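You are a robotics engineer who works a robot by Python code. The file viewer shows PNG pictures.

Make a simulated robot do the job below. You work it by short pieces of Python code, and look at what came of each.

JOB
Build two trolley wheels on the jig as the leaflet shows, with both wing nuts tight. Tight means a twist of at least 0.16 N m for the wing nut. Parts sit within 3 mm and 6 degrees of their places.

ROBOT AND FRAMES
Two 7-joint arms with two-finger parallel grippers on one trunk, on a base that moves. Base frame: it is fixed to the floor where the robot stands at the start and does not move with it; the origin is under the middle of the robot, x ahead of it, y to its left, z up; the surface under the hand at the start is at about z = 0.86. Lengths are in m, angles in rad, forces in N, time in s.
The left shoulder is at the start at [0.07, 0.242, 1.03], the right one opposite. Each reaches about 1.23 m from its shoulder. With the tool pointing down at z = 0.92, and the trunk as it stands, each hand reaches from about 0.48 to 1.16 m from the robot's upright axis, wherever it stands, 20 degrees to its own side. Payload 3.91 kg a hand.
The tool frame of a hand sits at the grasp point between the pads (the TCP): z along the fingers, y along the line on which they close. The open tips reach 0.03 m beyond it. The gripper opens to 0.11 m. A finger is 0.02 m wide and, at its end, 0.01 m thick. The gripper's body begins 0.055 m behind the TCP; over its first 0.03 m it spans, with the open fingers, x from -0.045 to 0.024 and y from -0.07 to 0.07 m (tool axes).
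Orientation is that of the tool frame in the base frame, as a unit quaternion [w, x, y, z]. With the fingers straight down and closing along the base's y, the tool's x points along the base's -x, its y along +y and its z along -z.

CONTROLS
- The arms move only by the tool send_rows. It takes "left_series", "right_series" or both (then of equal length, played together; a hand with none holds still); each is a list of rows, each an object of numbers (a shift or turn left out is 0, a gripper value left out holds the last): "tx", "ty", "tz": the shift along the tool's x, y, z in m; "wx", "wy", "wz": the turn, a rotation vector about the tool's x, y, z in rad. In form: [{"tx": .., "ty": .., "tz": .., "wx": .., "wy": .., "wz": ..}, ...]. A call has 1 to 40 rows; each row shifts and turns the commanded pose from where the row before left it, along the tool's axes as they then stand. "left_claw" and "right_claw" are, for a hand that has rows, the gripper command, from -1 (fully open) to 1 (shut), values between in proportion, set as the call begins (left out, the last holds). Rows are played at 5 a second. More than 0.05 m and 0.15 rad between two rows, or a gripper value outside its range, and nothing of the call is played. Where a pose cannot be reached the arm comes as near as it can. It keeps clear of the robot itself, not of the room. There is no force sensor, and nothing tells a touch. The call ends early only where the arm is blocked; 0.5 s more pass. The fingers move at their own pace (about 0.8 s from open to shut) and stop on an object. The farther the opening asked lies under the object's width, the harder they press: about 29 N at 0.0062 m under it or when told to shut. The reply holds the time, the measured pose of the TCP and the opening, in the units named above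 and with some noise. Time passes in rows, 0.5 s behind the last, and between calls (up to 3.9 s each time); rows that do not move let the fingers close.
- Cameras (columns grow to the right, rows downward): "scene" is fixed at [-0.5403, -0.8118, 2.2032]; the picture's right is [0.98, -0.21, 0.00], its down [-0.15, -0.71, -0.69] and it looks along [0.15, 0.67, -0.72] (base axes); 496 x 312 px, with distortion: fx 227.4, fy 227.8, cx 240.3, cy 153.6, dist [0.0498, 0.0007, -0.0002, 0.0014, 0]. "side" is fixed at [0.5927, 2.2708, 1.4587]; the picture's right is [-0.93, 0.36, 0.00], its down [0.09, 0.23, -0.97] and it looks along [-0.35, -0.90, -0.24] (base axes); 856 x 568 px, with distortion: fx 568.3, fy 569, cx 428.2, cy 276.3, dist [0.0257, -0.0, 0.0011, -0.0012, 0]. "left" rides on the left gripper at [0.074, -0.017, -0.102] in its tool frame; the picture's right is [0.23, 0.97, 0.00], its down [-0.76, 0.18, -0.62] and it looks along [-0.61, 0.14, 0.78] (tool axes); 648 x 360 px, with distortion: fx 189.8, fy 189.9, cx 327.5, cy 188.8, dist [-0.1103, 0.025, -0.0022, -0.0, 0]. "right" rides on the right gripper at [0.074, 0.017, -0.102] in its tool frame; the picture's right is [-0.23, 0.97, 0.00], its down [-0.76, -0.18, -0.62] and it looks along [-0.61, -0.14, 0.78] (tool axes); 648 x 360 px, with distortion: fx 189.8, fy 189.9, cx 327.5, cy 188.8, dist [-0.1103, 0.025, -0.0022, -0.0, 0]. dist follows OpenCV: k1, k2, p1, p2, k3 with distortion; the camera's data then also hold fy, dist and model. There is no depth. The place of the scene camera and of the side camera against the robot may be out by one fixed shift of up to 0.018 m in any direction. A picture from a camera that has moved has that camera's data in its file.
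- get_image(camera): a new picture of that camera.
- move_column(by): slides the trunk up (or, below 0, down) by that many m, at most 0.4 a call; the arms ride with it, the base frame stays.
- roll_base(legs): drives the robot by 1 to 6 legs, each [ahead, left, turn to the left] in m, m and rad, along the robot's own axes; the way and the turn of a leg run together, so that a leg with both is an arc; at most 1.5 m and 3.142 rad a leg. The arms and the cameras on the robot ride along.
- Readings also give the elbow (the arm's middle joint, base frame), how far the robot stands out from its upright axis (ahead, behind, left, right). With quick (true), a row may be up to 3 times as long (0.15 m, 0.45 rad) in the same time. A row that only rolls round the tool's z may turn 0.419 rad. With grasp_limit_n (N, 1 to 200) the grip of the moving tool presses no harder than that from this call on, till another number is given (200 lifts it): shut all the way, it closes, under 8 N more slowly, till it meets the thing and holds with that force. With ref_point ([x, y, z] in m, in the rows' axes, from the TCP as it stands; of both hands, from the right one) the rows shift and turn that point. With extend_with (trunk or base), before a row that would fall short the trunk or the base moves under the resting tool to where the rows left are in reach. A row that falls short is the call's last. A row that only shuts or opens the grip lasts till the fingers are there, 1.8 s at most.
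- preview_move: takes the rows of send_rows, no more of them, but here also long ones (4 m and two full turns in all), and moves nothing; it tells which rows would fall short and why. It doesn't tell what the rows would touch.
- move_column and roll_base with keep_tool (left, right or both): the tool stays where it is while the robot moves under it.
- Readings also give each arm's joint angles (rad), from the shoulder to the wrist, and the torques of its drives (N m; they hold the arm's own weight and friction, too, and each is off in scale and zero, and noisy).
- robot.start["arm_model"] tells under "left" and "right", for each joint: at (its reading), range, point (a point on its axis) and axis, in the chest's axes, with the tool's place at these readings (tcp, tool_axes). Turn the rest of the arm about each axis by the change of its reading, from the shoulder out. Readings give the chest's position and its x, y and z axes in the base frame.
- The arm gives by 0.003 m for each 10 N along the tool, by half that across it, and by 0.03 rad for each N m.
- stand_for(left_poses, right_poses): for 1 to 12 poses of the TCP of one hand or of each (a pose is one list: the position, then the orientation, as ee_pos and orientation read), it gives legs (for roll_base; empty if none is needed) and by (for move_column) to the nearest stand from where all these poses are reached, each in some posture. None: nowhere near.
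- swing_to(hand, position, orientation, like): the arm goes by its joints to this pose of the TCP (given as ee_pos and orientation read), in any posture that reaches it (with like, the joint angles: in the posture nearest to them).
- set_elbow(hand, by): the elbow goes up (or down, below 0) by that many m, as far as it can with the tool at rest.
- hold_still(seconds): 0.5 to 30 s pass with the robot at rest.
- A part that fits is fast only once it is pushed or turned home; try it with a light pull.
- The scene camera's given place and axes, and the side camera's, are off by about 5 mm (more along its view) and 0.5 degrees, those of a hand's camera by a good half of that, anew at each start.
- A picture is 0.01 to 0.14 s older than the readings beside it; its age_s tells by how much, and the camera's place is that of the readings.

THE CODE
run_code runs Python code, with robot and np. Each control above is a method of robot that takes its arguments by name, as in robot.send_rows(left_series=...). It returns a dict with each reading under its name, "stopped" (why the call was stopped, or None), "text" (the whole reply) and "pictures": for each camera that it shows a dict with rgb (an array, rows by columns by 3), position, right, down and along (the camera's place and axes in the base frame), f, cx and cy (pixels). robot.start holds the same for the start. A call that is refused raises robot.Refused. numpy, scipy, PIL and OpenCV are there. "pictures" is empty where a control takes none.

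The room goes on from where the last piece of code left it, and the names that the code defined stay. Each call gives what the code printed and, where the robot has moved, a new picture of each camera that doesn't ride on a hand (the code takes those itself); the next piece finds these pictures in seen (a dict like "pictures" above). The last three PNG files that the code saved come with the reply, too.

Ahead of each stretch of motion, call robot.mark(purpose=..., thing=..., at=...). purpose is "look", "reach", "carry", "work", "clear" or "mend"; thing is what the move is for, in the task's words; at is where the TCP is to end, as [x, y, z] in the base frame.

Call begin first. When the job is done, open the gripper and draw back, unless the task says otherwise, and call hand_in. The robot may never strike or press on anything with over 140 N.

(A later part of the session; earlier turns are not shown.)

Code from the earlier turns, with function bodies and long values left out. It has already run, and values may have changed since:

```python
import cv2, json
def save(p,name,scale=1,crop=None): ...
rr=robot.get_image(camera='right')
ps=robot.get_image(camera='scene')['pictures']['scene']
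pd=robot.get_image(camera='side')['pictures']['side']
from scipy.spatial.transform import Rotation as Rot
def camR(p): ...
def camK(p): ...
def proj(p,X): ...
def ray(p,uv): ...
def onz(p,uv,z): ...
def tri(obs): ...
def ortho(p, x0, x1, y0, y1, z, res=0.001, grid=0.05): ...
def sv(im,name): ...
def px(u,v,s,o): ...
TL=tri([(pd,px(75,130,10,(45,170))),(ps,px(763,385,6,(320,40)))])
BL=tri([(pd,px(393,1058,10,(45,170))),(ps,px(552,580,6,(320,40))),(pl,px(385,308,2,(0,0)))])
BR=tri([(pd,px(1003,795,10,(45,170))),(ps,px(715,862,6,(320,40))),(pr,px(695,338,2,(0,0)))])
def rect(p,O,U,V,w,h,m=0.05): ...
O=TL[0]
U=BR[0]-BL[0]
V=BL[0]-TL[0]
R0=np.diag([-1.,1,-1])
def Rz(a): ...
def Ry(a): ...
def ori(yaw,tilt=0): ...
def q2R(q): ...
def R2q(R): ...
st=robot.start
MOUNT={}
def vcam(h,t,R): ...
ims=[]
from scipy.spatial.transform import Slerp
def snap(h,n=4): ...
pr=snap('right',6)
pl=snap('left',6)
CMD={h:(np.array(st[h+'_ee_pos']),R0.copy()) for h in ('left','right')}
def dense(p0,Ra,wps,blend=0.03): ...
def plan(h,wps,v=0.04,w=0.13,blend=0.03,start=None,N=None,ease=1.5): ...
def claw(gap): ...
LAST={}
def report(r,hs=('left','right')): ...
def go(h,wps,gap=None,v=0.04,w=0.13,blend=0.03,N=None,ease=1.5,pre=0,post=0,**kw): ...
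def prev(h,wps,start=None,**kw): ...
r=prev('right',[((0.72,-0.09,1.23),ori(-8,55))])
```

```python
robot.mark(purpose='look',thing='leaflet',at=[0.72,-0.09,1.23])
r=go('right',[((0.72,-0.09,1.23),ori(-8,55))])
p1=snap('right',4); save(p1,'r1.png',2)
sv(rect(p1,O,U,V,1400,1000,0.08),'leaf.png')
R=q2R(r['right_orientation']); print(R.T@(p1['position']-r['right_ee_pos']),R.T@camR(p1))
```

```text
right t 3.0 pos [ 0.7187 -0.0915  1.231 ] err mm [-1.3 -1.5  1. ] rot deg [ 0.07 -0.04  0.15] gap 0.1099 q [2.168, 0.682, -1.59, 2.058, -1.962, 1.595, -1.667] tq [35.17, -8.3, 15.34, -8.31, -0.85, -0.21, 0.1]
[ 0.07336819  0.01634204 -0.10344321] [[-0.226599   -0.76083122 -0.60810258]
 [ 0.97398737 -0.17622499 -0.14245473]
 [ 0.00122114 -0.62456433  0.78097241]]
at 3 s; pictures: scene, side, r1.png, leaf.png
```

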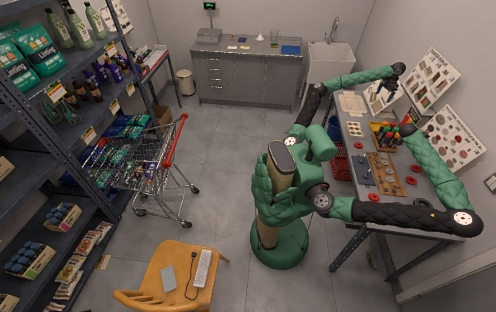

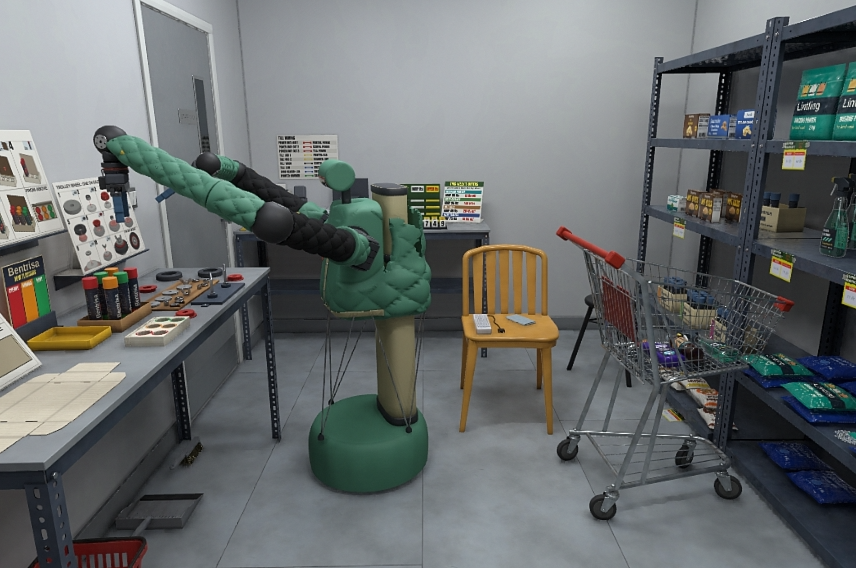

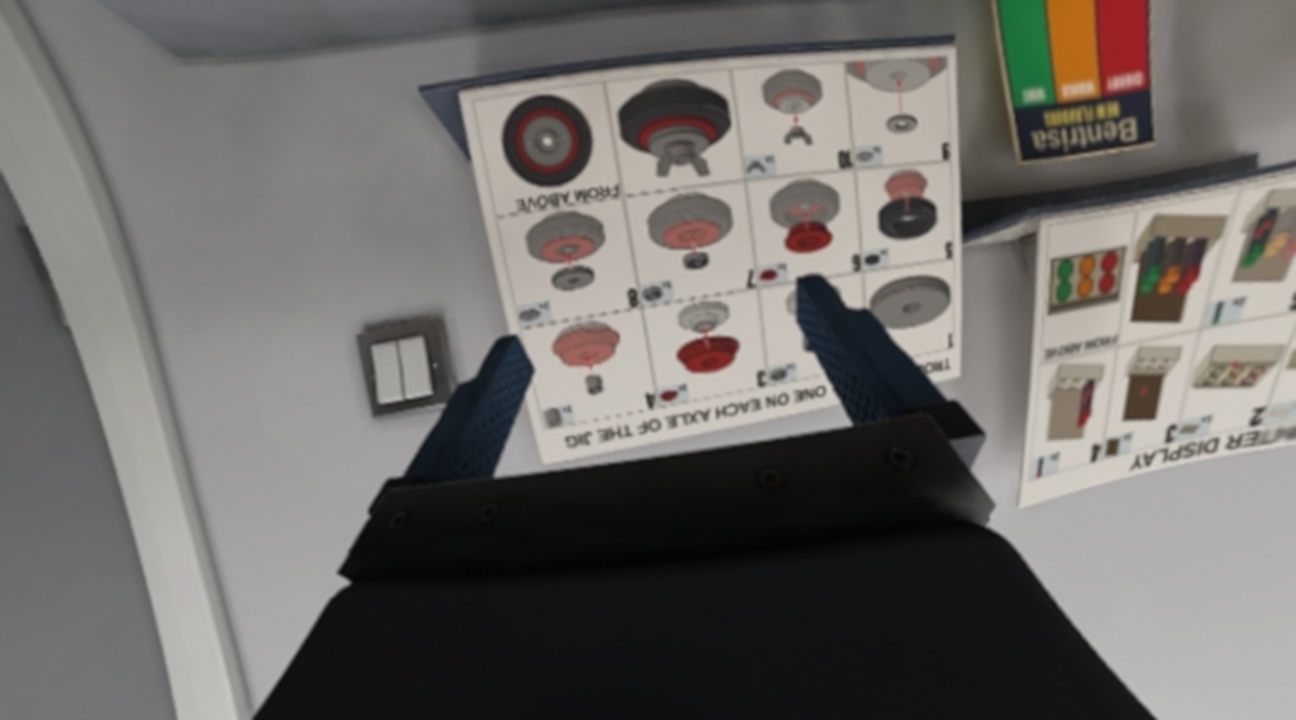

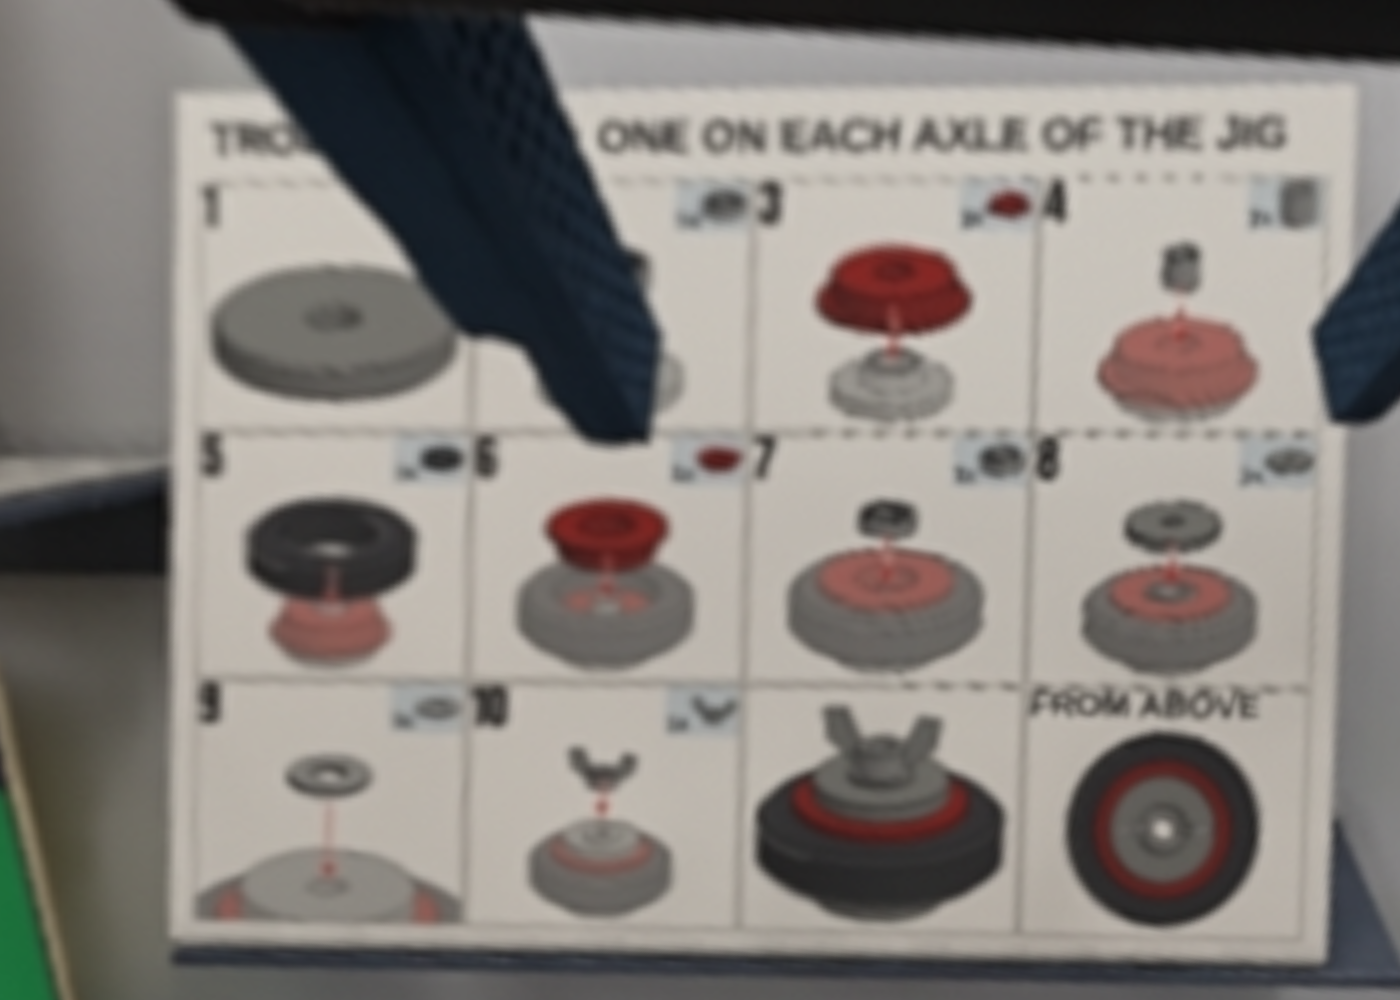

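```python
VIEWS={'p0':pr,'p1':p1}
robot.mark(purpose='look',thing='jig axles and parts',at=[0.58,0.0,1.05])
r=go('right',[((0.58,0.0,1.05),ori(-21,0))])
p2=snap('right',4); VIEWS['p2']=p2; save(p2,'r1.png',2)
sv(ortho(p2,0.45,1.05,-0.4,0.4,0.87,res=0.0006),'o.png')
R=q2R(r['right_orientation']); print(R.T@(p2['position']-r['right_ee_pos']),R.T@camR(p2)); print(r['text'])
```

```text
right t 5.5 pos [ 0.5775 -0.0022  1.0514] err mm [-2.5 -2.2  1.4] rot deg [-0.28  0.4   0.02] gap 0.1099 q [1.941, 0.562, -1.522, 2.075, -1.182, 1.634, -1.244] tq [39.11, -4.3, 17.54, -5.74, -0.05, -0.07, 0.12]
[ 0.07352881  0.01657981 -0.10266608] [[-0.22482585 -0.76197862 -0.60732357]
 [ 0.97439745 -0.17691262 -0.13874992]
 [-0.00171873 -0.6229691   0.78224456]]
t: 5.5
left_ee_pos: [0.8131, 0.4101, 1.2405]
left_orientation: [-0.001, 0.0, 1.0, -0.001]
left_finger_gap: 0.1095
left_joint angles: [2.063, 0.848, -1.539, 1.37, 1.824, -2.016, 0.585]
left_joint torques: [44.74, -14.18, 14.73, -3.71, -0.11, 0.11, -0.27]
left_elbow: [0.4081, 0.6255, 1.2134]
right_ee_pos: [0.5775, -0.0022, 1.0514]
right_orientation: [-0.003, 0.182, 0.983, -0.003]
right_finger_gap: 0.1099
right_joint angles: [1.941, 0.562, -1.522, 2.075, -1.182, 1.634, -1.244]
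right_joint torques: [39.11, -4.3, 17.54, -5.74, -0.05, -0.07, 0.12]
right_elbow: [0.5124, -0.4973, 1.2042]
right joints allow a turn about the tool's z of: [4.887, -1.745]
trunk travel left (down, up): [-0.475, 0.465]
robot x, y, heading: [0.0019, -0.0031, 0.0]
stands out: [0.88, 0.27, 0.708, 0.574]
chest position: [0.0094, 0.0028, 1.0274]
chest axes: [[1.0, 0.0, -0.0095], [0.0, 1.0, -0.002], [0.0095, 0.002, 1.0]]
at 5 s; pictures: scene, side, r1.png, o.png
```

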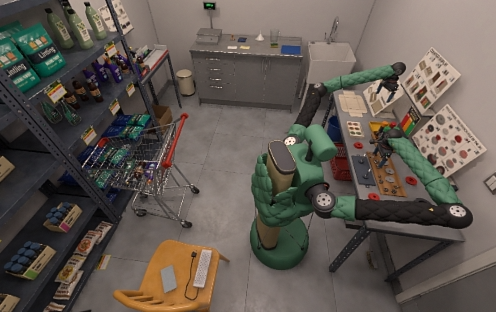

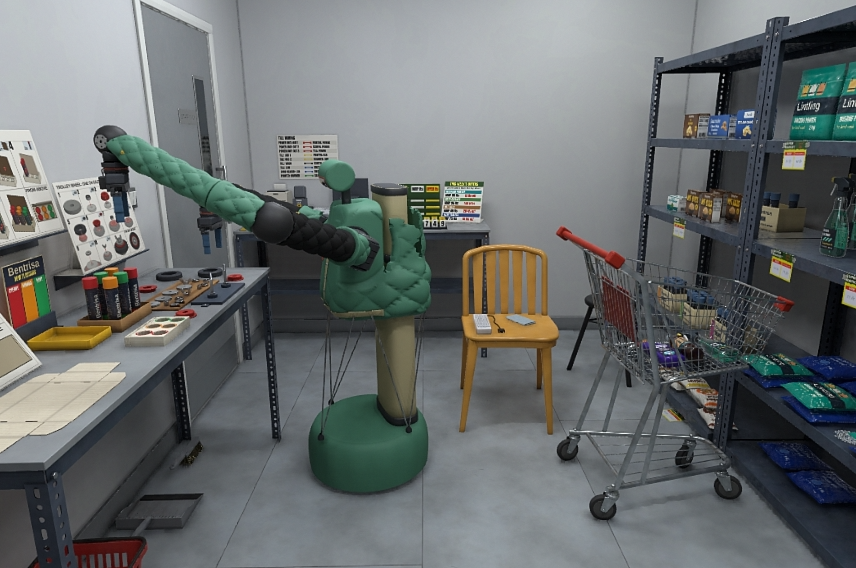

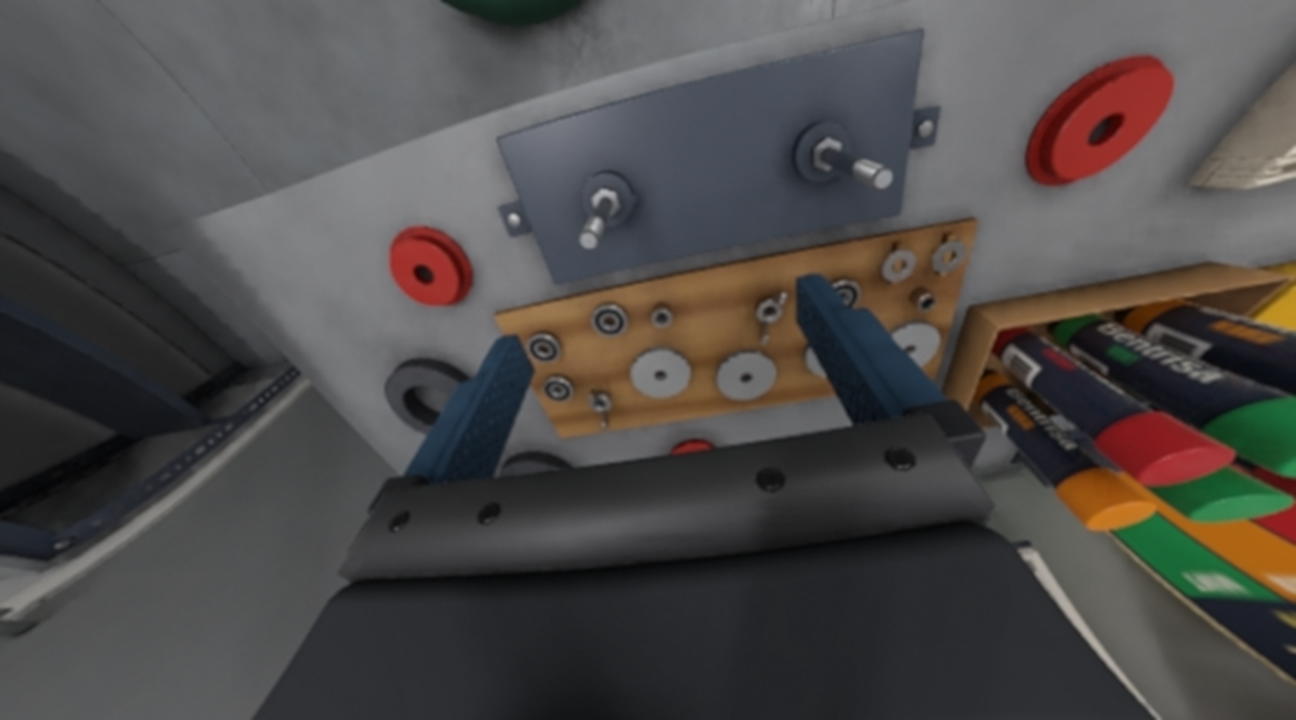

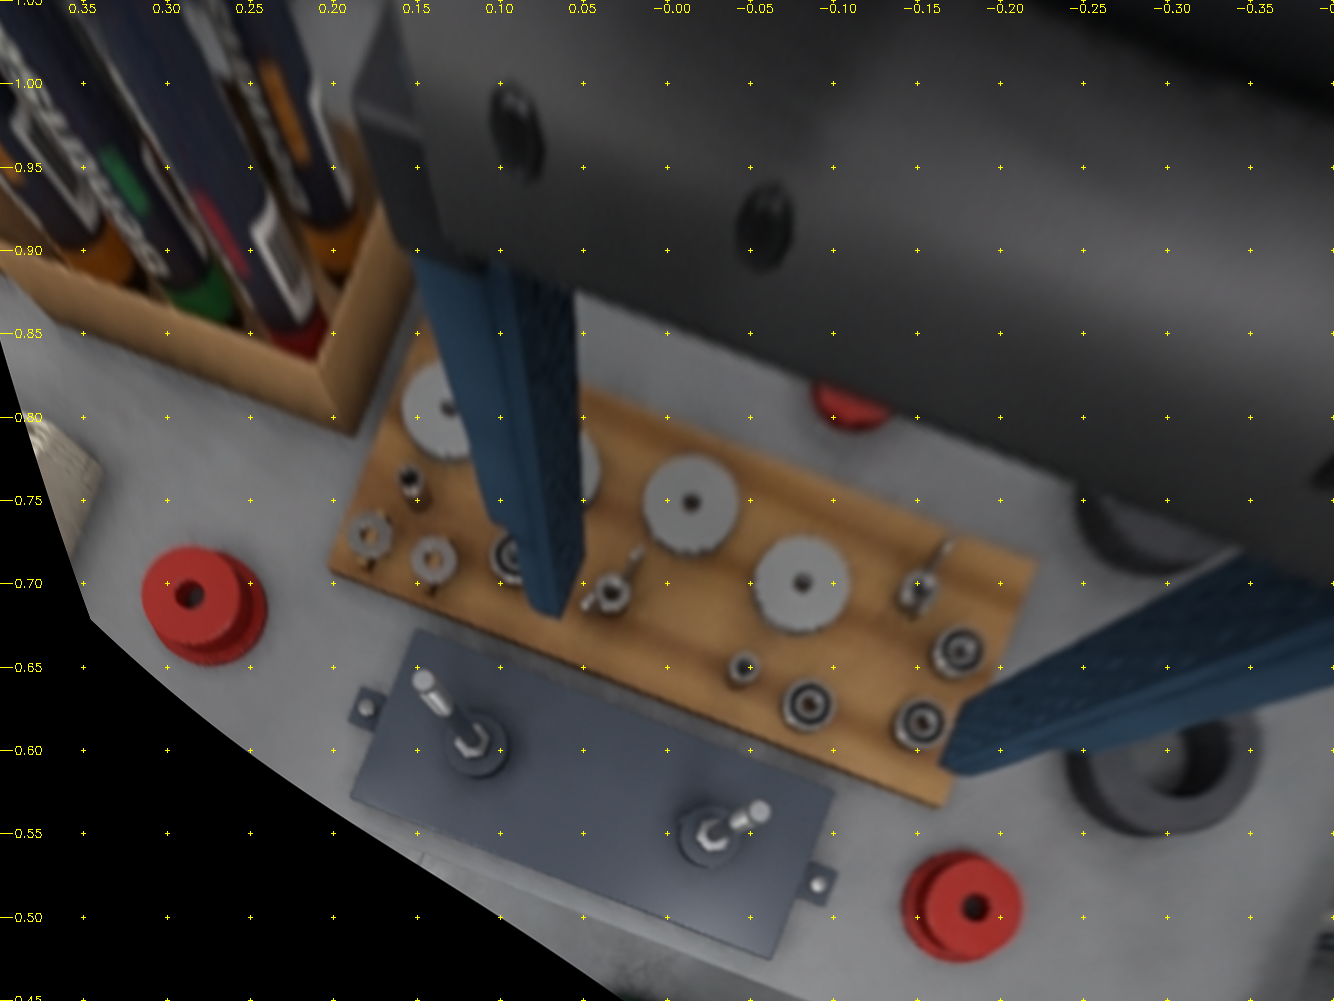

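```python
save(p2,'a.png',8,(275,50,455,135)); save(p2,'b.png',8,(255,140,400,220)); save(p2,'c.png',10,(370,105,500,190))
```

```text
at 5 s; pictures: a.png, b.png, c.png
```

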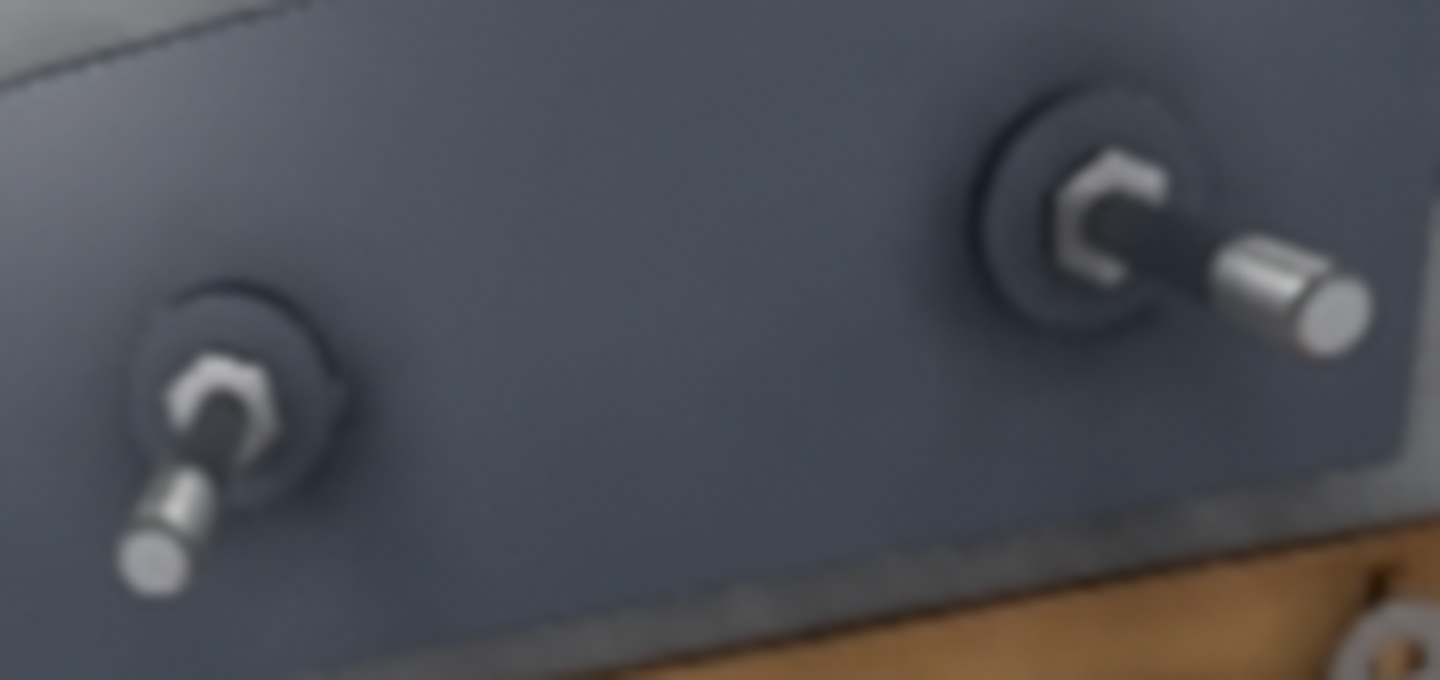

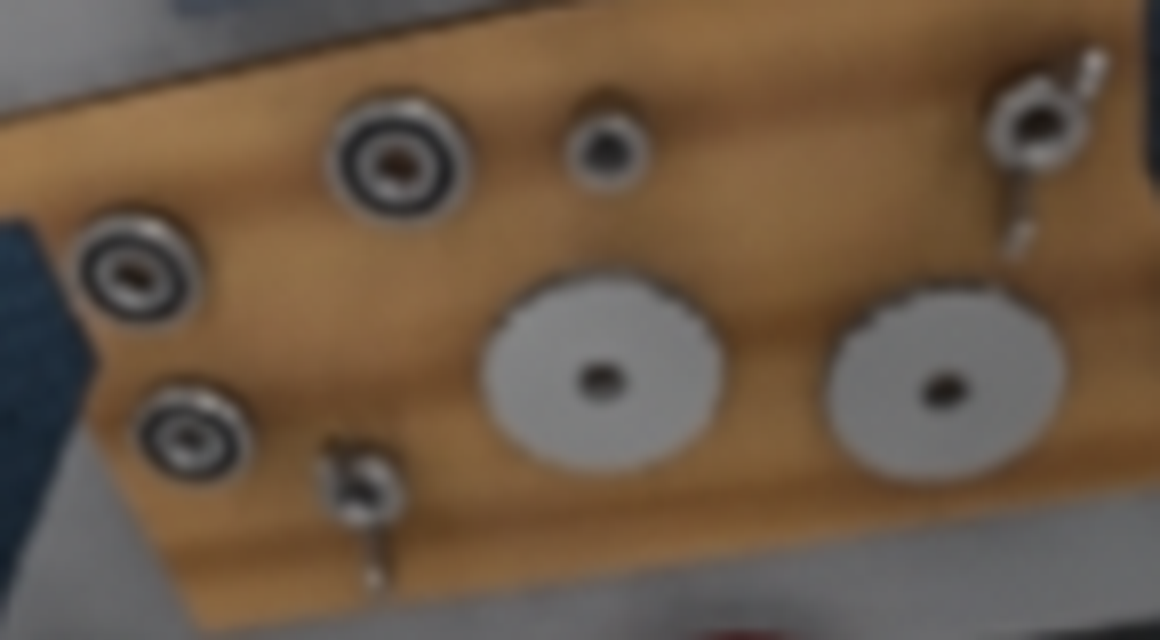

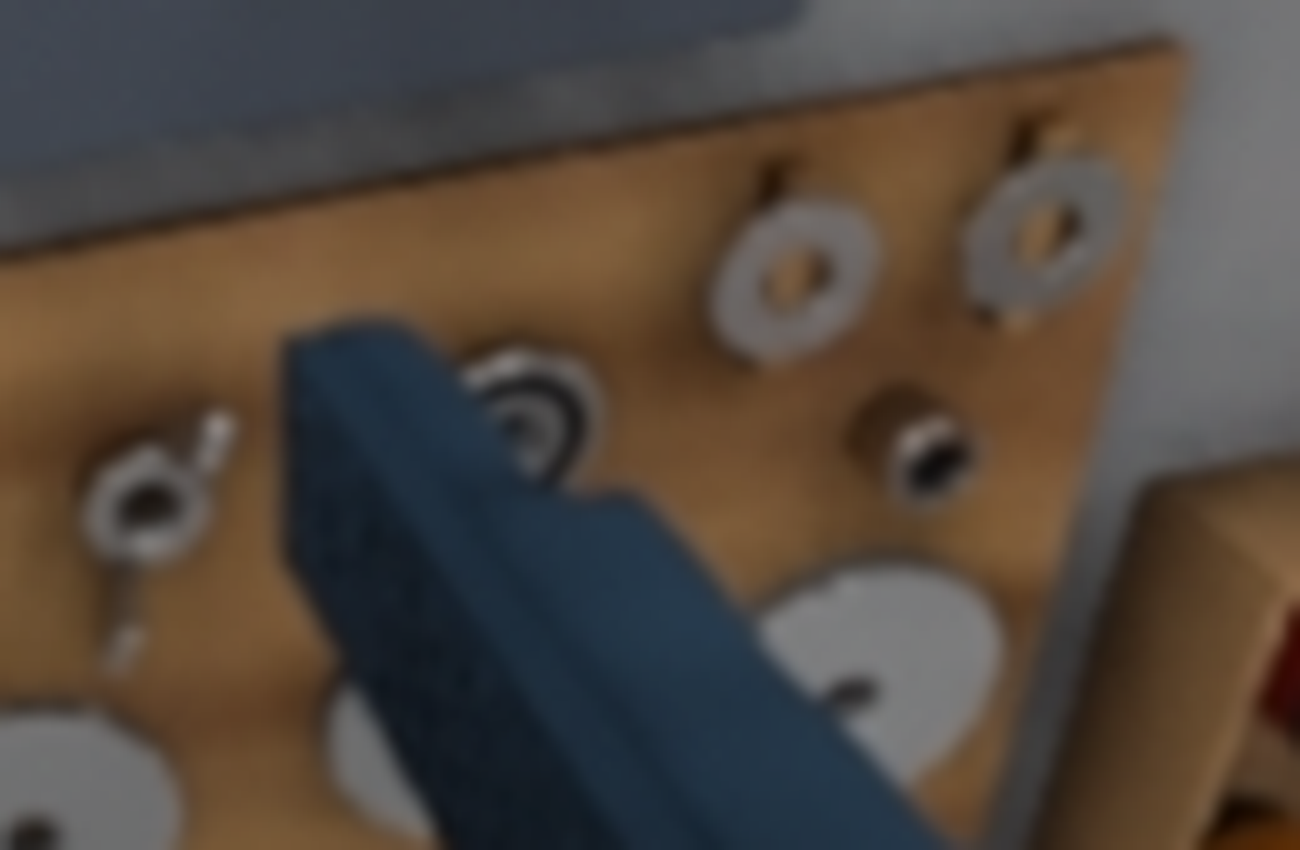

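```python
save(pr,'a.png',7,(335,0,545,130)); 
PD=[robot.get_image(camera='side')['pictures']['side'] for i in range(6)]
pd2=dict(PD[0]); pd2['rgb']=np.mean([q['rgb'] for q in PD],0).round().astype(np.uint8)
save(pd2,'b.png',12,(135,255,255,325)); save(pl,'c.png',5,(30,0,330,130))
```

```text
at 5 s; pictures: a.png, b.png, c.png
```

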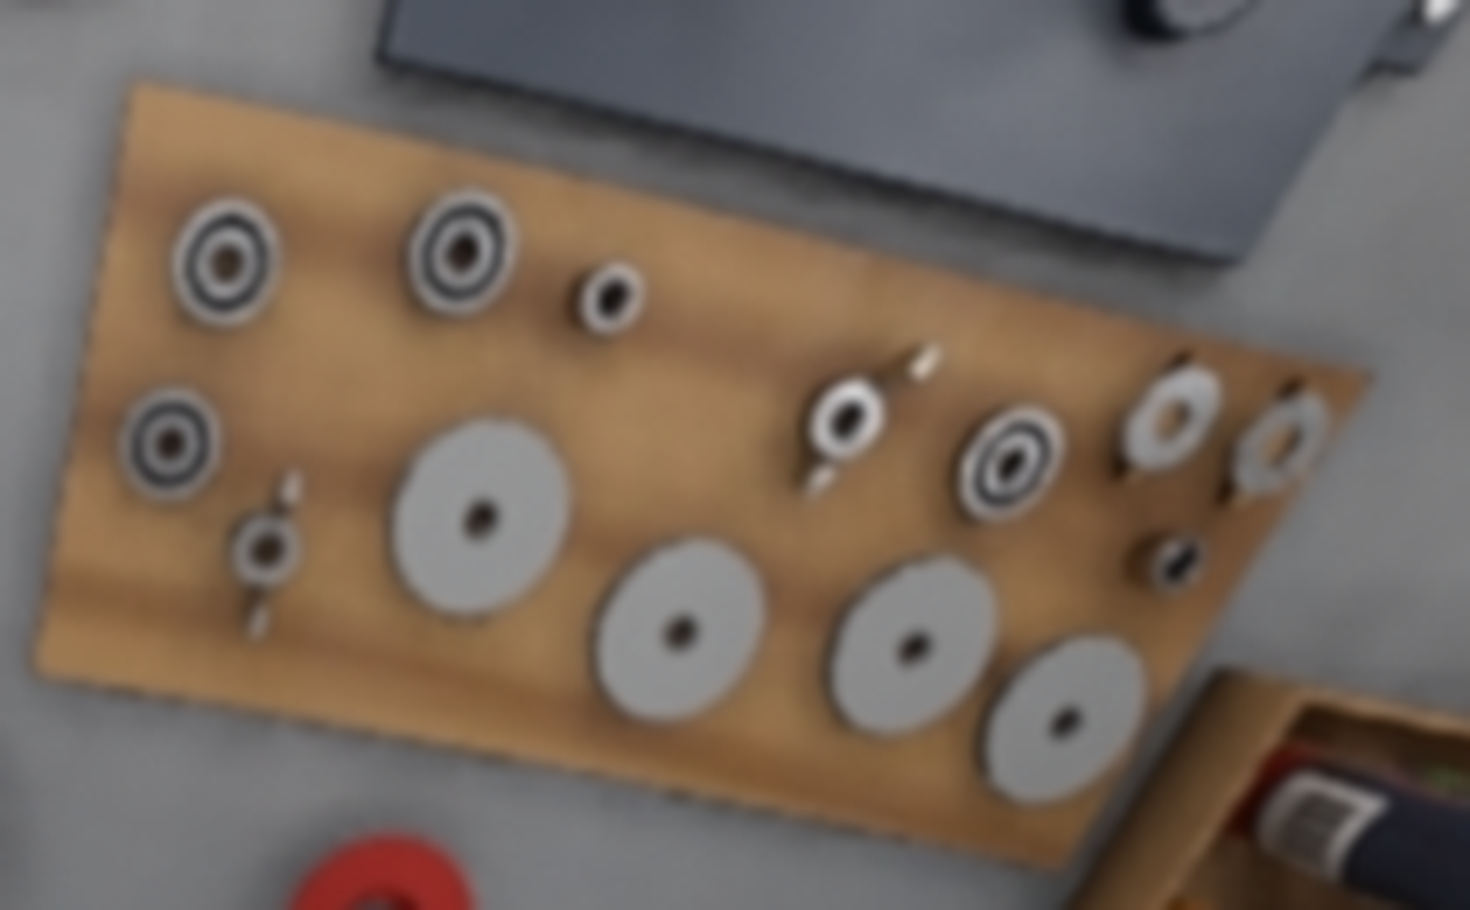

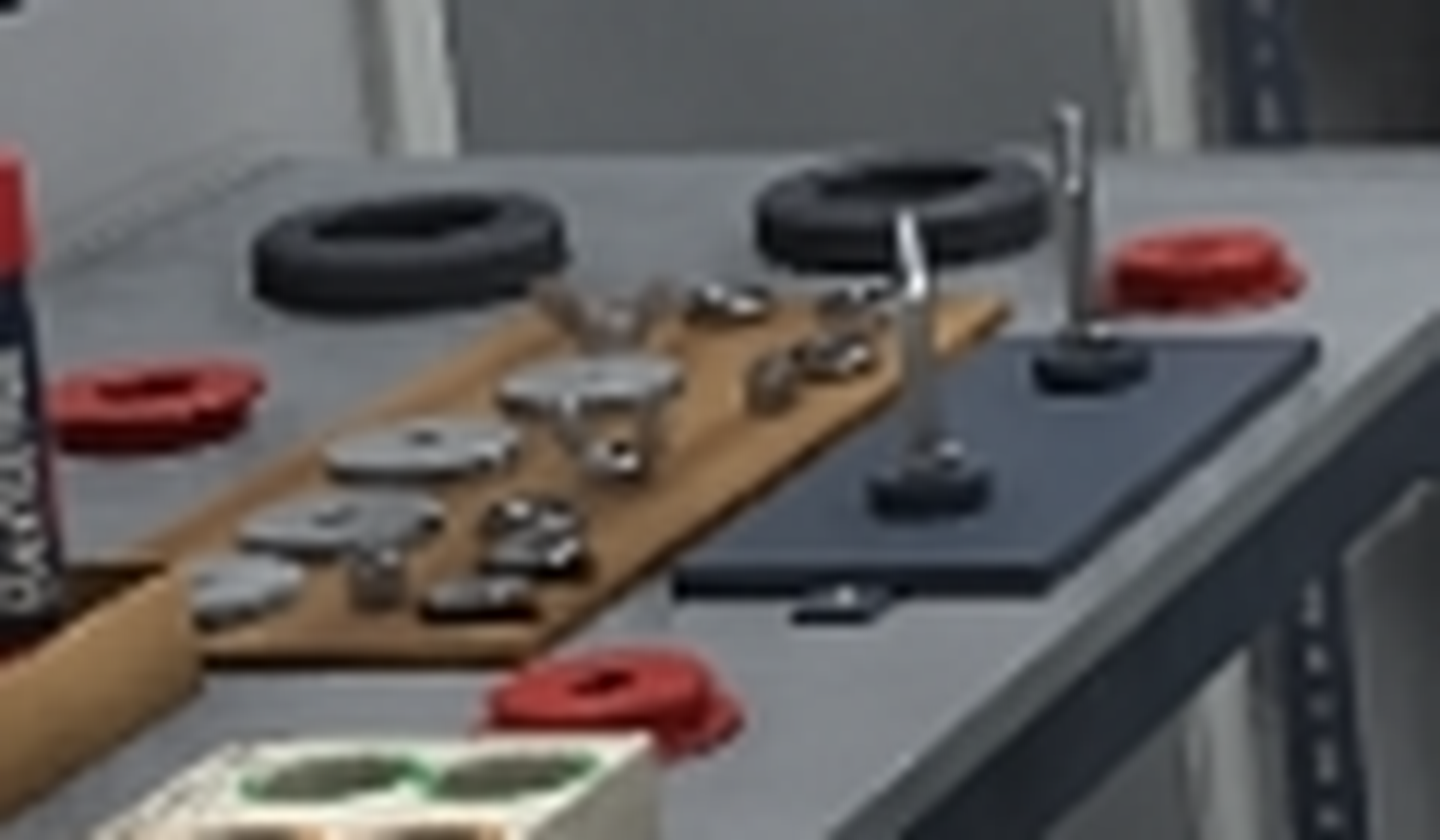

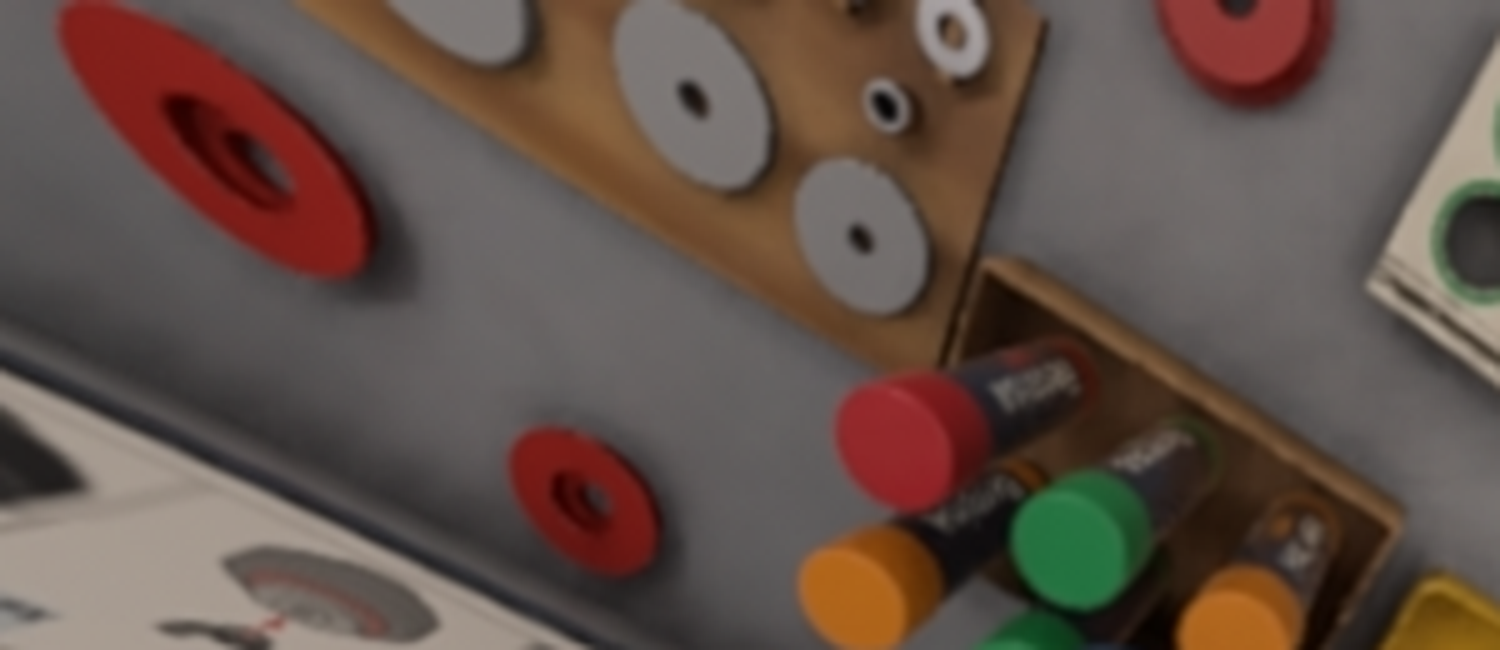

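```python
a0=lambda u,v:(pr,px(u,v,7,(335,0))); b2=lambda u,v:(p2,px(u,v,8,(255,140))); c2=lambda u,v:(p2,px(u,v,10,(370,105))); cl=lambda u,v:(pl,px(u,v,5,(30,0)))
a2=lambda u,v:(p2,px(u,v,8,(275,50))); sd=lambda u,v:(pd,px(u,v,12,(135,255))); f2=lambda u,v:(p2,px(u,v,2,(0,0))); f0=lambda u,v:(pr,px(u,v,2,(0,0)))
F={'B1':[a0(227,262),b2(137,274)],'B2':[a0(169,444),b2(190,438)],'B3':[a0(462,252),b2(399,164)],'B4':[a0(1010,464),c2(518,432)],
'S1':[a0(612,298),b2(607,153)],'S2':[a0(1176,563),c2(932,462)],'S2l':[a0(1176,563),c2(932,462),cl(886,105)],'N1':[a0(266,550),b2(362,492)],'N2':[a0(847,420),b2(1038,126)],
'D1':[a0(481,518),b2(602,378)],'D2':[a0(680,631),b2(946,388)],'D3':[a0(914,647),cl(693,98)],'D4':[a0(1066,720),c2(850,690)],'D4l':[a0(1066,720),c2(850,690),cl(860,237)],
'W1':[a0(1173,419),c2(796,279)],'W2':[a0(1281,444),c2(1046,234)],'trayFR':[a0(33,668),b2(203,632)],'trayNL':[a0(1375,372),c2(1193,52)],'trayNR':[a0(133,77),f2(496,314)],
'jigFR':[a0(380,57),f2(556,284)],'jigFL':[a0(1237,260),f2(900,215)],'HL':[f0(1186,44),f2(1105,129)],
'N2wa':[a0(928,360),b2(1095,68)],'N2wb':[a0(818,482),b2(1018,240)],'N1wa':[a0(292,487),b2(336,462)],'N1wb':[a0(258,622),b2(375,572)],
'H3':[f0(778,264),cl(228,150)],
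'tipA':[a2(1333,315),sd(905,210)],'tipB':[a2(155,562),sd(1068,105)],'colA':[a2(1090,205),sd(928,478)],'colB':[a2(228,395),sd(1088,352)],'D1s':[a0(481,518),b2(602,378),sd(592,380)]}
T={}
for k,o in F.items():
    X,e=tri(o); T[k]=X; print(k,np.round(X,4),e)
print('far hub',onz(pl,cl(585,500)[1],T['H3'][2]))
```

```text
B1 [ 0.6156 -0.1469  0.8768] [array([-0.53, -1.02]), array([1.06, 0.59])]
B2 [ 0.6582 -0.1703  0.8761] [array([-0.67, -1.07]), array([1.16, 0.64])]
B3 [ 0.6264 -0.0807  0.8778] [array([-0.6 , -1.09]), array([1.21, 0.72])]
B4 [0.7141 0.0926 0.8757] [array([-0.85, -0.66]), array([1.35, 0.6 ])]
S1 [ 0.6452 -0.0407  0.8853] [array([-0.75, -1.18]), array([1.45, 0.86])]
S2 [0.7529 0.1507 0.8829] [array([-0.95, -0.48]), array([1.42, 0.5 ])]
S2l [0.7489 0.151  0.8839] [array([ 0.05, -2.35]), array([ 1.52, -1.11]), array([-1.26,  3.23])]
N1 [ 0.6937 -0.1451  0.878 ] [array([-0.7 , -0.98]), array([1.13, 0.64])]
N2 [0.6909 0.0349 0.8802] [array([-0.87, -0.91]), array([1.47, 0.78])]
D1 [ 0.6982 -0.0772  0.8761] [array([-0.74, -0.97]), array([1.23, 0.71])]
D2 [ 0.7453 -0.0116  0.8762] [array([-0.75, -0.74]), array([1.15, 0.63])]
D3 [0.7615 0.0726 0.8766] [array([ 0.6 , -2.49]), array([-0.18,  3.26])]
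D4 [0.8014 0.1317 0.8748] [array([-0.95, -0.54]), array([1.4 , 0.56])]
D4l [0.7963 0.1312 0.877 ] [array([-0.08, -2.38]), array([ 1.21, -0.56]), array([-1.12,  2.86])]
W1 [0.7101 0.139  0.8795] [array([-1.1 , -0.66]), array([1.71, 0.63])]
W2 [0.7247 0.1766 0.8789] [array([-1.13, -0.49]), array([1.66, 0.49])]
trayFR [ 0.7157 -0.2231  0.8678] [array([-0.47, -0.63]), array([0.71, 0.38])]
trayNL [0.7132 0.2068 0.8695] [array([-1.04, -0.35]), array([1.5 , 0.35])]
trayNR [ 0.5681 -0.1644  0.8665] [array([-0.22, -0.51]), array([0.48, 0.27])]
jigFR [ 0.5774 -0.0987  0.8713] [array([-0.38, -0.98]), array([0.95, 0.58])]
jigFL [0.6736 0.1506 0.8734] [array([-0.65, -0.4 ]), array([1.03, 0.36])]
HL [0.691  0.2841 0.8763] [array([-2.2 ,  0.11]), array([ 2.95, -0.21])]
N2wa [0.6772 0.0496 0.8933] [array([-0.94, -0.96]), array([1.62, 0.83])]
N2wb [0.7045 0.0208 0.8932] [array([-0.79, -0.79]), array([1.29, 0.68])]
N1wa [ 0.6762 -0.1373  0.8885] [array([-0.66, -0.97]), array([1.11, 0.63])]
N1wb [ 0.7112 -0.1523  0.8881] [array([-1.05, -1.42]), array([1.65, 0.96])]
H3 [ 0.8248 -0.1141  0.875 ] [array([ 0.13, -2.28]), array([0.2 , 3.33])]
tipA [0.5995 0.1084 0.9717] [array([1.04, 2.87]), array([0.77, 0.23])]
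tipB [ 0.5487 -0.0209  0.9734] [array([1.49, 2.4 ]), array([0.72, 0.08])]
colA [0.5997 0.11   0.8883] [array([0.91, 2.37]), array([0.89, 0.16])]
colB [ 0.5485 -0.0207  0.8914] [array([1.41, 2.3 ]), array([0.92, 0.03])]
D1s [ 0.6984 -0.0775  0.8806] [array([-0.22, -0.58]), array([1.17, 2.34]), array([0.85, 0.53])]
far hub [ 0.92786914 -0.02402717  0.87500406]
at 5 s; pictures: none, as the robot has not moved
```

```python
from scipy.ndimage import map_coordinates, gaussian_filter1d
from scipy.optimize import least_squares
def chan(p,kind):
    a=p['rgb'].astype(np.float32)
    if kind=='gray': return a.mean(2)
    if kind=='blue': return a[...,2]
    if kind=='red': return a[...,0]-a[...,1]
    if kind=='r': return a[...,0]
    if kind=='green': return a[...,1]
def samp(im,uv): return map_coordinates(im,[uv[...,1],uv[...,0]],order=3,mode='nearest')
def circfit(p,c,r,kind='blue',sign=-1,win=0.003,ang=None,E=None,fixr=False,it=3,mask=None,minc=4):
    # circle about c in the plane spanned by E (default level); sign: change of the channel going outward; sign 0 = dark ridge
    im=chan(p,kind); c=np.array(c,float); E=np.eye(3)[:2] if E is None else np.array(E)
    th=np.radians(np.arange(0,360,5.) if ang is None else np.array(ang,float)); D=np.stack([np.cos(th),np.sin(th)],1)
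    for k in range(it):
        w=win if k==0 else max(win*0.6,0.0012)
        s=np.linspace(-w,w,61); X=c+((r+s)[None,:,None]*D[:,None,:])@E
        uv=proj(p,X); I=samp(im,uv)
        g=-gaussian_filter1d(I,2,axis=1,mode='nearest') if sign==0 else sign*gaussian_filter1d(I,2,axis=1,order=1,mode='nearest')
        j=g.argmax(1); con=(I.max(1)-I.min(1))
        ok=(j>2)&(j<58)&(con>minc)&(uv[:,30,0]>2)&(uv[:,30,0]<645)&(uv[:,30,1]>2)&(uv[:,30,1]<357)
        if mask is not None: ok&=samp(mask.astype(np.float32),uv[:,30])<0.3
        Q=((r+s[j])[:,None]*D)[ok]
        if len(Q)<6: return None
        f=(lambda v:np.linalg.norm(Q-v[:2],axis=1)-(r if fixr else v[2]))
        o=least_squares(f,[0,0,r],loss='cauchy',f_scale=0.0003,x_scale=0.001)
        pts=c+Q@E; c=c+o.x[:2]@E
        if not fixr: r=o.x[2]
    return dict(c=c,r=r,uv=proj(p,c),n=len(Q),mad=float(np.median(np.abs(o.fun))),pts=proj(p,pts),E=E)
def circ(c,r,E=None,n=72):
    th=np.linspace(0,2*np.pi,n); E=np.eye(3)[:2] if E is None else np.array(E)
    return np.array(c)+r*np.stack([np.cos(th),np.sin(th)],1)@E
def zoom(p,cen,half,s,curves=(),pts=(),gain=1.0):
    hw,hh=(half,half) if np.isscalar(half) else half
    x0=int(round(cen[0]))-hw; y0=int(round(cen[1]))-hh
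    gx,gy=np.meshgrid(x0+(np.arange(2*hw*s)+0.5)/s-0.5,y0+(np.arange(2*hh*s)+0.5)/s-0.5)
    im=cv2.remap(np.ascontiguousarray(p['rgb']),gx.astype(np.float32),gy.astype(np.float32),cv2.INTER_CUBIC)
    if gain!=1: im=np.clip(im.astype(np.float32)*gain,0,255).astype(np.uint8)
    f=lambda uv:np.round(((np.asarray(uv)-[x0,y0]+0.5)*s-0.5)*8).astype(np.int32)
    cols=[(255,255,0),(0,255,255),(0,255,0),(255,0,255)]
    for i,cv in enumerate(curves): cv2.polylines(im,[f(cv)],False,cols[i%4],1,cv2.LINE_AA,3)
    for q in pts:
        for u in np.atleast_2d(q): cv2.circle(im,tuple(int(a) for a in f(u)),12,(255,0,0),-1,cv2.LINE_AA,3)
    return im
def tile(ims,nc):
    h=max(i.shape[0] for i in ims); w=max(i.shape[1] for i in ims)
    ims=[np.pad(i,((0,h-i.shape[0]),(0,w-i.shape[1]),(0,0))) for i in ims]
    while len(ims)%nc: ims.append(np.zeros_like(ims[0]))
    return np.vstack([np.hstack(ims[i:i+nc]) for i in range(0,len(ims),nc)])
SPEC={'B':(0.0105,'gray',0,0.0025),'D':(0.028,'blue',-1,0.004),'W':(0.0135,'blue',-1,0.003),'S':(0.0085,'blue',-1,0.0025)}
OBS={}; ims=[]
for k in ['B1','B2','B3','B4','D1','D2','D3','D4','W1','W2','S1','S2']:
    for p,uv in F[k]:
        nm='p0' if p is pr else 'p2' if p is p2 else None
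        if nm is None or (nm=='p2' and k in('B4','D4')): continue
        r0,kind,sg,win=SPEC[k[0]]
        o=circfit(p,onz(p,uv,T[k][2]),r0,kind,sg,win)
        print(k,nm,np.round(o['uv']-uv,2),round(o['r']*2e3,2),o['n'],round(o['mad']*1e3,2)); OBS[(nm,k)]=o['uv']
        ims.append(zoom(p,o['uv'],20,6,[proj(p,circ(o['c'],o['r']))],[o['uv']]))
sv(tile(ims,6),'a.png')
NOM={'right':(np.array([0.0735,0.0165,-0.103]),None),'left':None}
def nomM(sg):
    A=np.array([[sg*0.226,0.974,0.0],[-0.761,sg*0.177,-0.624],[-0.608,sg*0.141,0.781]]).T
    u,s,vt=np.linalg.svd(A); return u@vt
pt=dict(p2); M=nomM(-1); pt.update(position=np.array([0.074,0.017,-0.102]),right=M[:,0],down=M[:,1],along=M[:,2])
def fingerlines(g):
    L=[]
    for s in(-1,1):
        y0=s*g/2;y1=s*(g/2+0.01)
        L.append(np.array([[0.01,y0,-0.02],[0.01,y0,0.03],[-0.01,y0,0.03],[-0.01,y0,-0.02]]))
        L.append(np.array([[0.01,y0,0.03],[0.01,y1,0.03],[0.01,y1,0.0]]))
    return L
cv=[proj(pt,l) for l in fingerlines(0.11)]
sv(tile([zoom(p2,(250,190),35,10,cv,gain=1.8),zoom(p2,(415,160),35,10,cv,gain=1.8)],2),'b.png')
```

```text
B1 p0 [-0.07  0.2 ] 20.33 72 0.09
B1 p2 [-0.51  0.7 ] 20.05 72 0.1
B2 p0 [0.12 0.07] 20.09 72 0.1
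B2 p2 [-0.15  0.75] 20.08 72 0.1
B3 p0 [0.14 0.1 ] 20.31 72 0.1
B3 p2 [-0.26  0.5 ] 20.13 72 0.05
B4 p0 [0.24 0.11] 20.48 72 0.15
D1 p0 [-0.05  0.15] 55.3 72 0.16
D1 p2 [0.08 0.35] 55.59 72 0.24
D2 p0 [0.03 0.28] 55.66 72 0.08
D2 p2 [-0.07  0.33] 55.91 72 0.23
D3 p0 [-0.02  0.21] 55.58 72 0.24
D4 p0 [-0.14  0.27] 56.36 72 0.34
W1 p0 [-0.24  0.07] 26.87 72 0.21
W1 p2 [-0.04  0.31] 26.16 72 0.21
W2 p0 [-0.23  0.19] 26.45 72 0.24
W2 p2 [-0.11  0.26] 26.58 72 0.48
S1 p0 [0.08 0.1 ] 17.2 72 0.26
S1 p2 [0.05 0.22] 17.31 72 0.09
S2 p0 [0.68 0.33] 18.24 72 0.58
S2 p2 [0.75 0.32] 18.03 71 0.33
at 5 s; pictures: a.png, b.png
```

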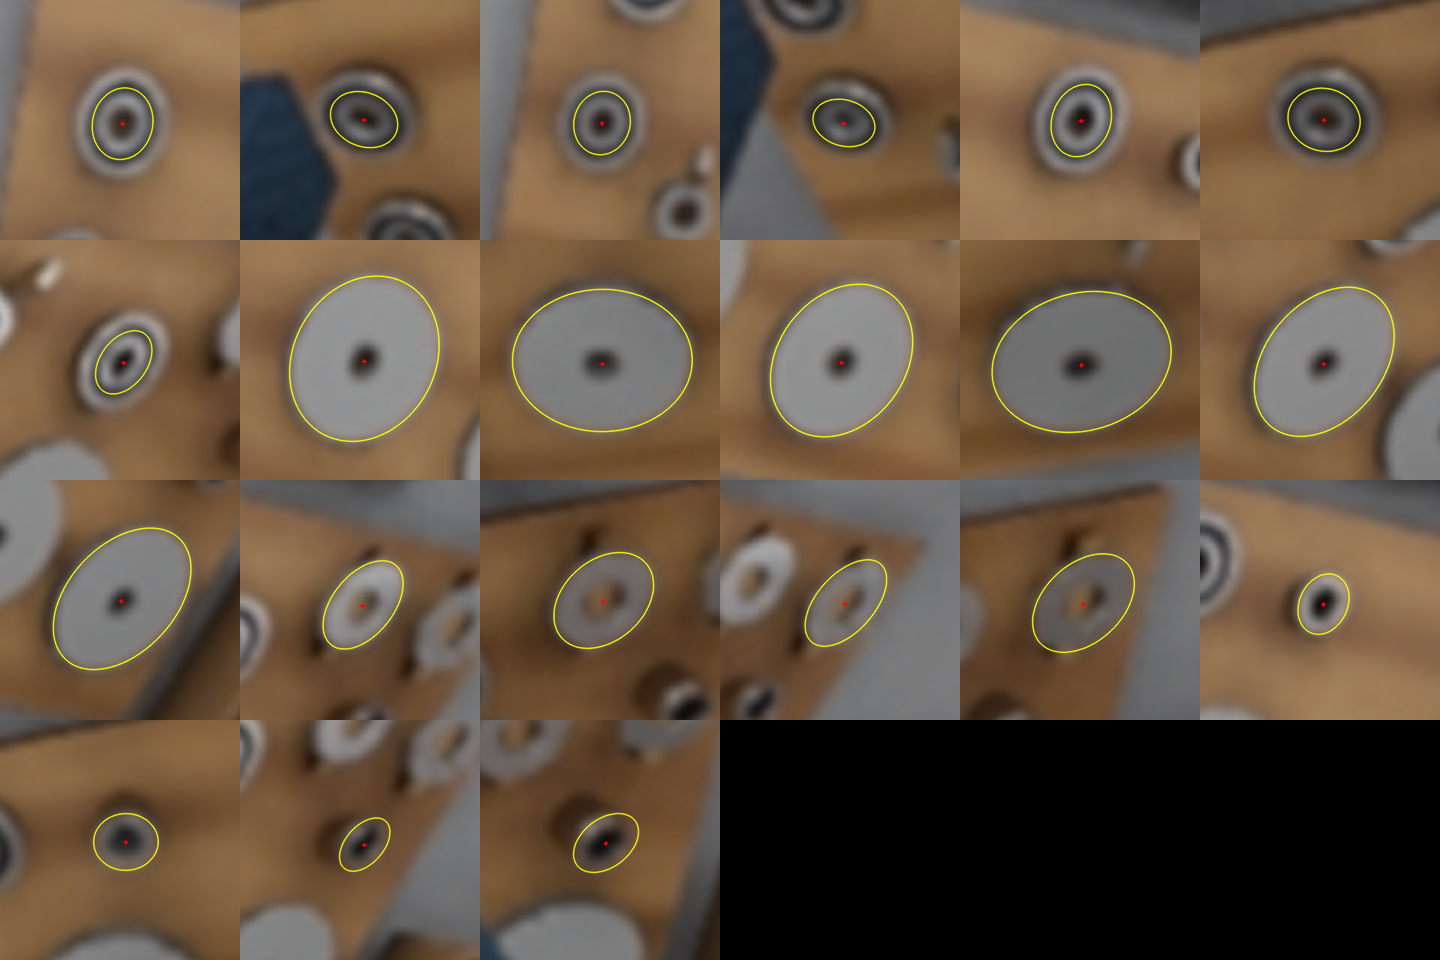

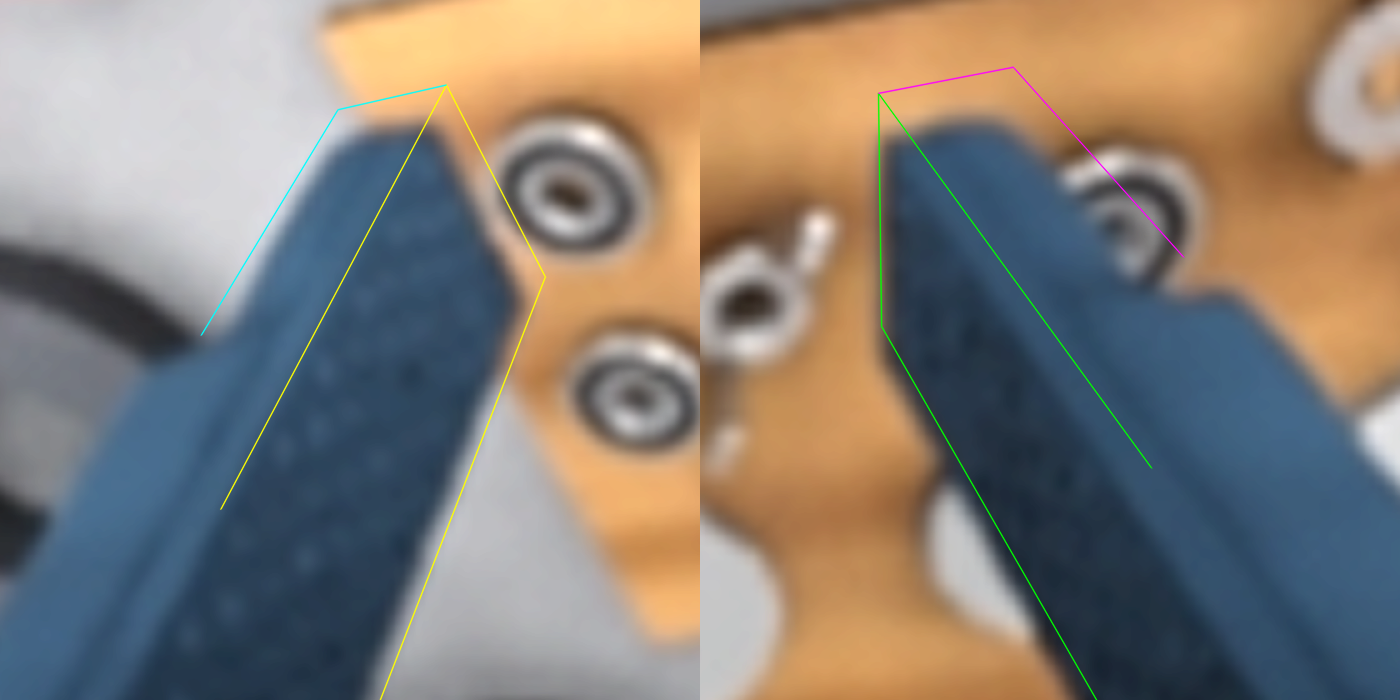

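```python
READ={'p0':st,'p2':dict(LAST)}
robot.mark(purpose='reach',thing='first disc (step 1)',at=[0.698,-0.077,0.898])
r=go('right',[((0.698,-0.075,0.955),ori(-5,0))],gap=0.072)
p3=snap('right',4); VIEWS['p3']=p3; READ['p3']=r; save(p3,'r1.png',2)
R=q2R(r['right_orientation']); print(R.T@(p3['position']-r['right_ee_pos']),R.T@camR(p3)); print(r['chest position'],r['chest axes'],r['robot x, y, heading'])
```

```text
right t 7.1 pos [ 0.6969 -0.0734  0.9554] err mm [-1.1  1.6  0.4] rot deg [-0.22  0.12 -0.04] gap 0.0723 q [1.784, 0.656, -1.588, 1.939, -1.382, 1.616, -1.768] tq [42.99, -3.43, 18.08, -2.25, 0.02, -0.01, 0.11]
[ 0.07481756  0.01708204 -0.10393448] [[-0.22797133 -0.76031052 -0.6082409 ]
 [ 0.97366619 -0.17686401 -0.14385158]
 [ 0.00179595 -0.62501763  0.78060857]]
[0.0099, 0.0023, 1.0278] [[1.0, 0.0, -0.01], [0.0, 1.0, -0.0015], [0.01, 0.0015, 0.9999]] [0.0019, -0.0031, 0.0]
at 7 s; pictures: scene, side, r1.png
```

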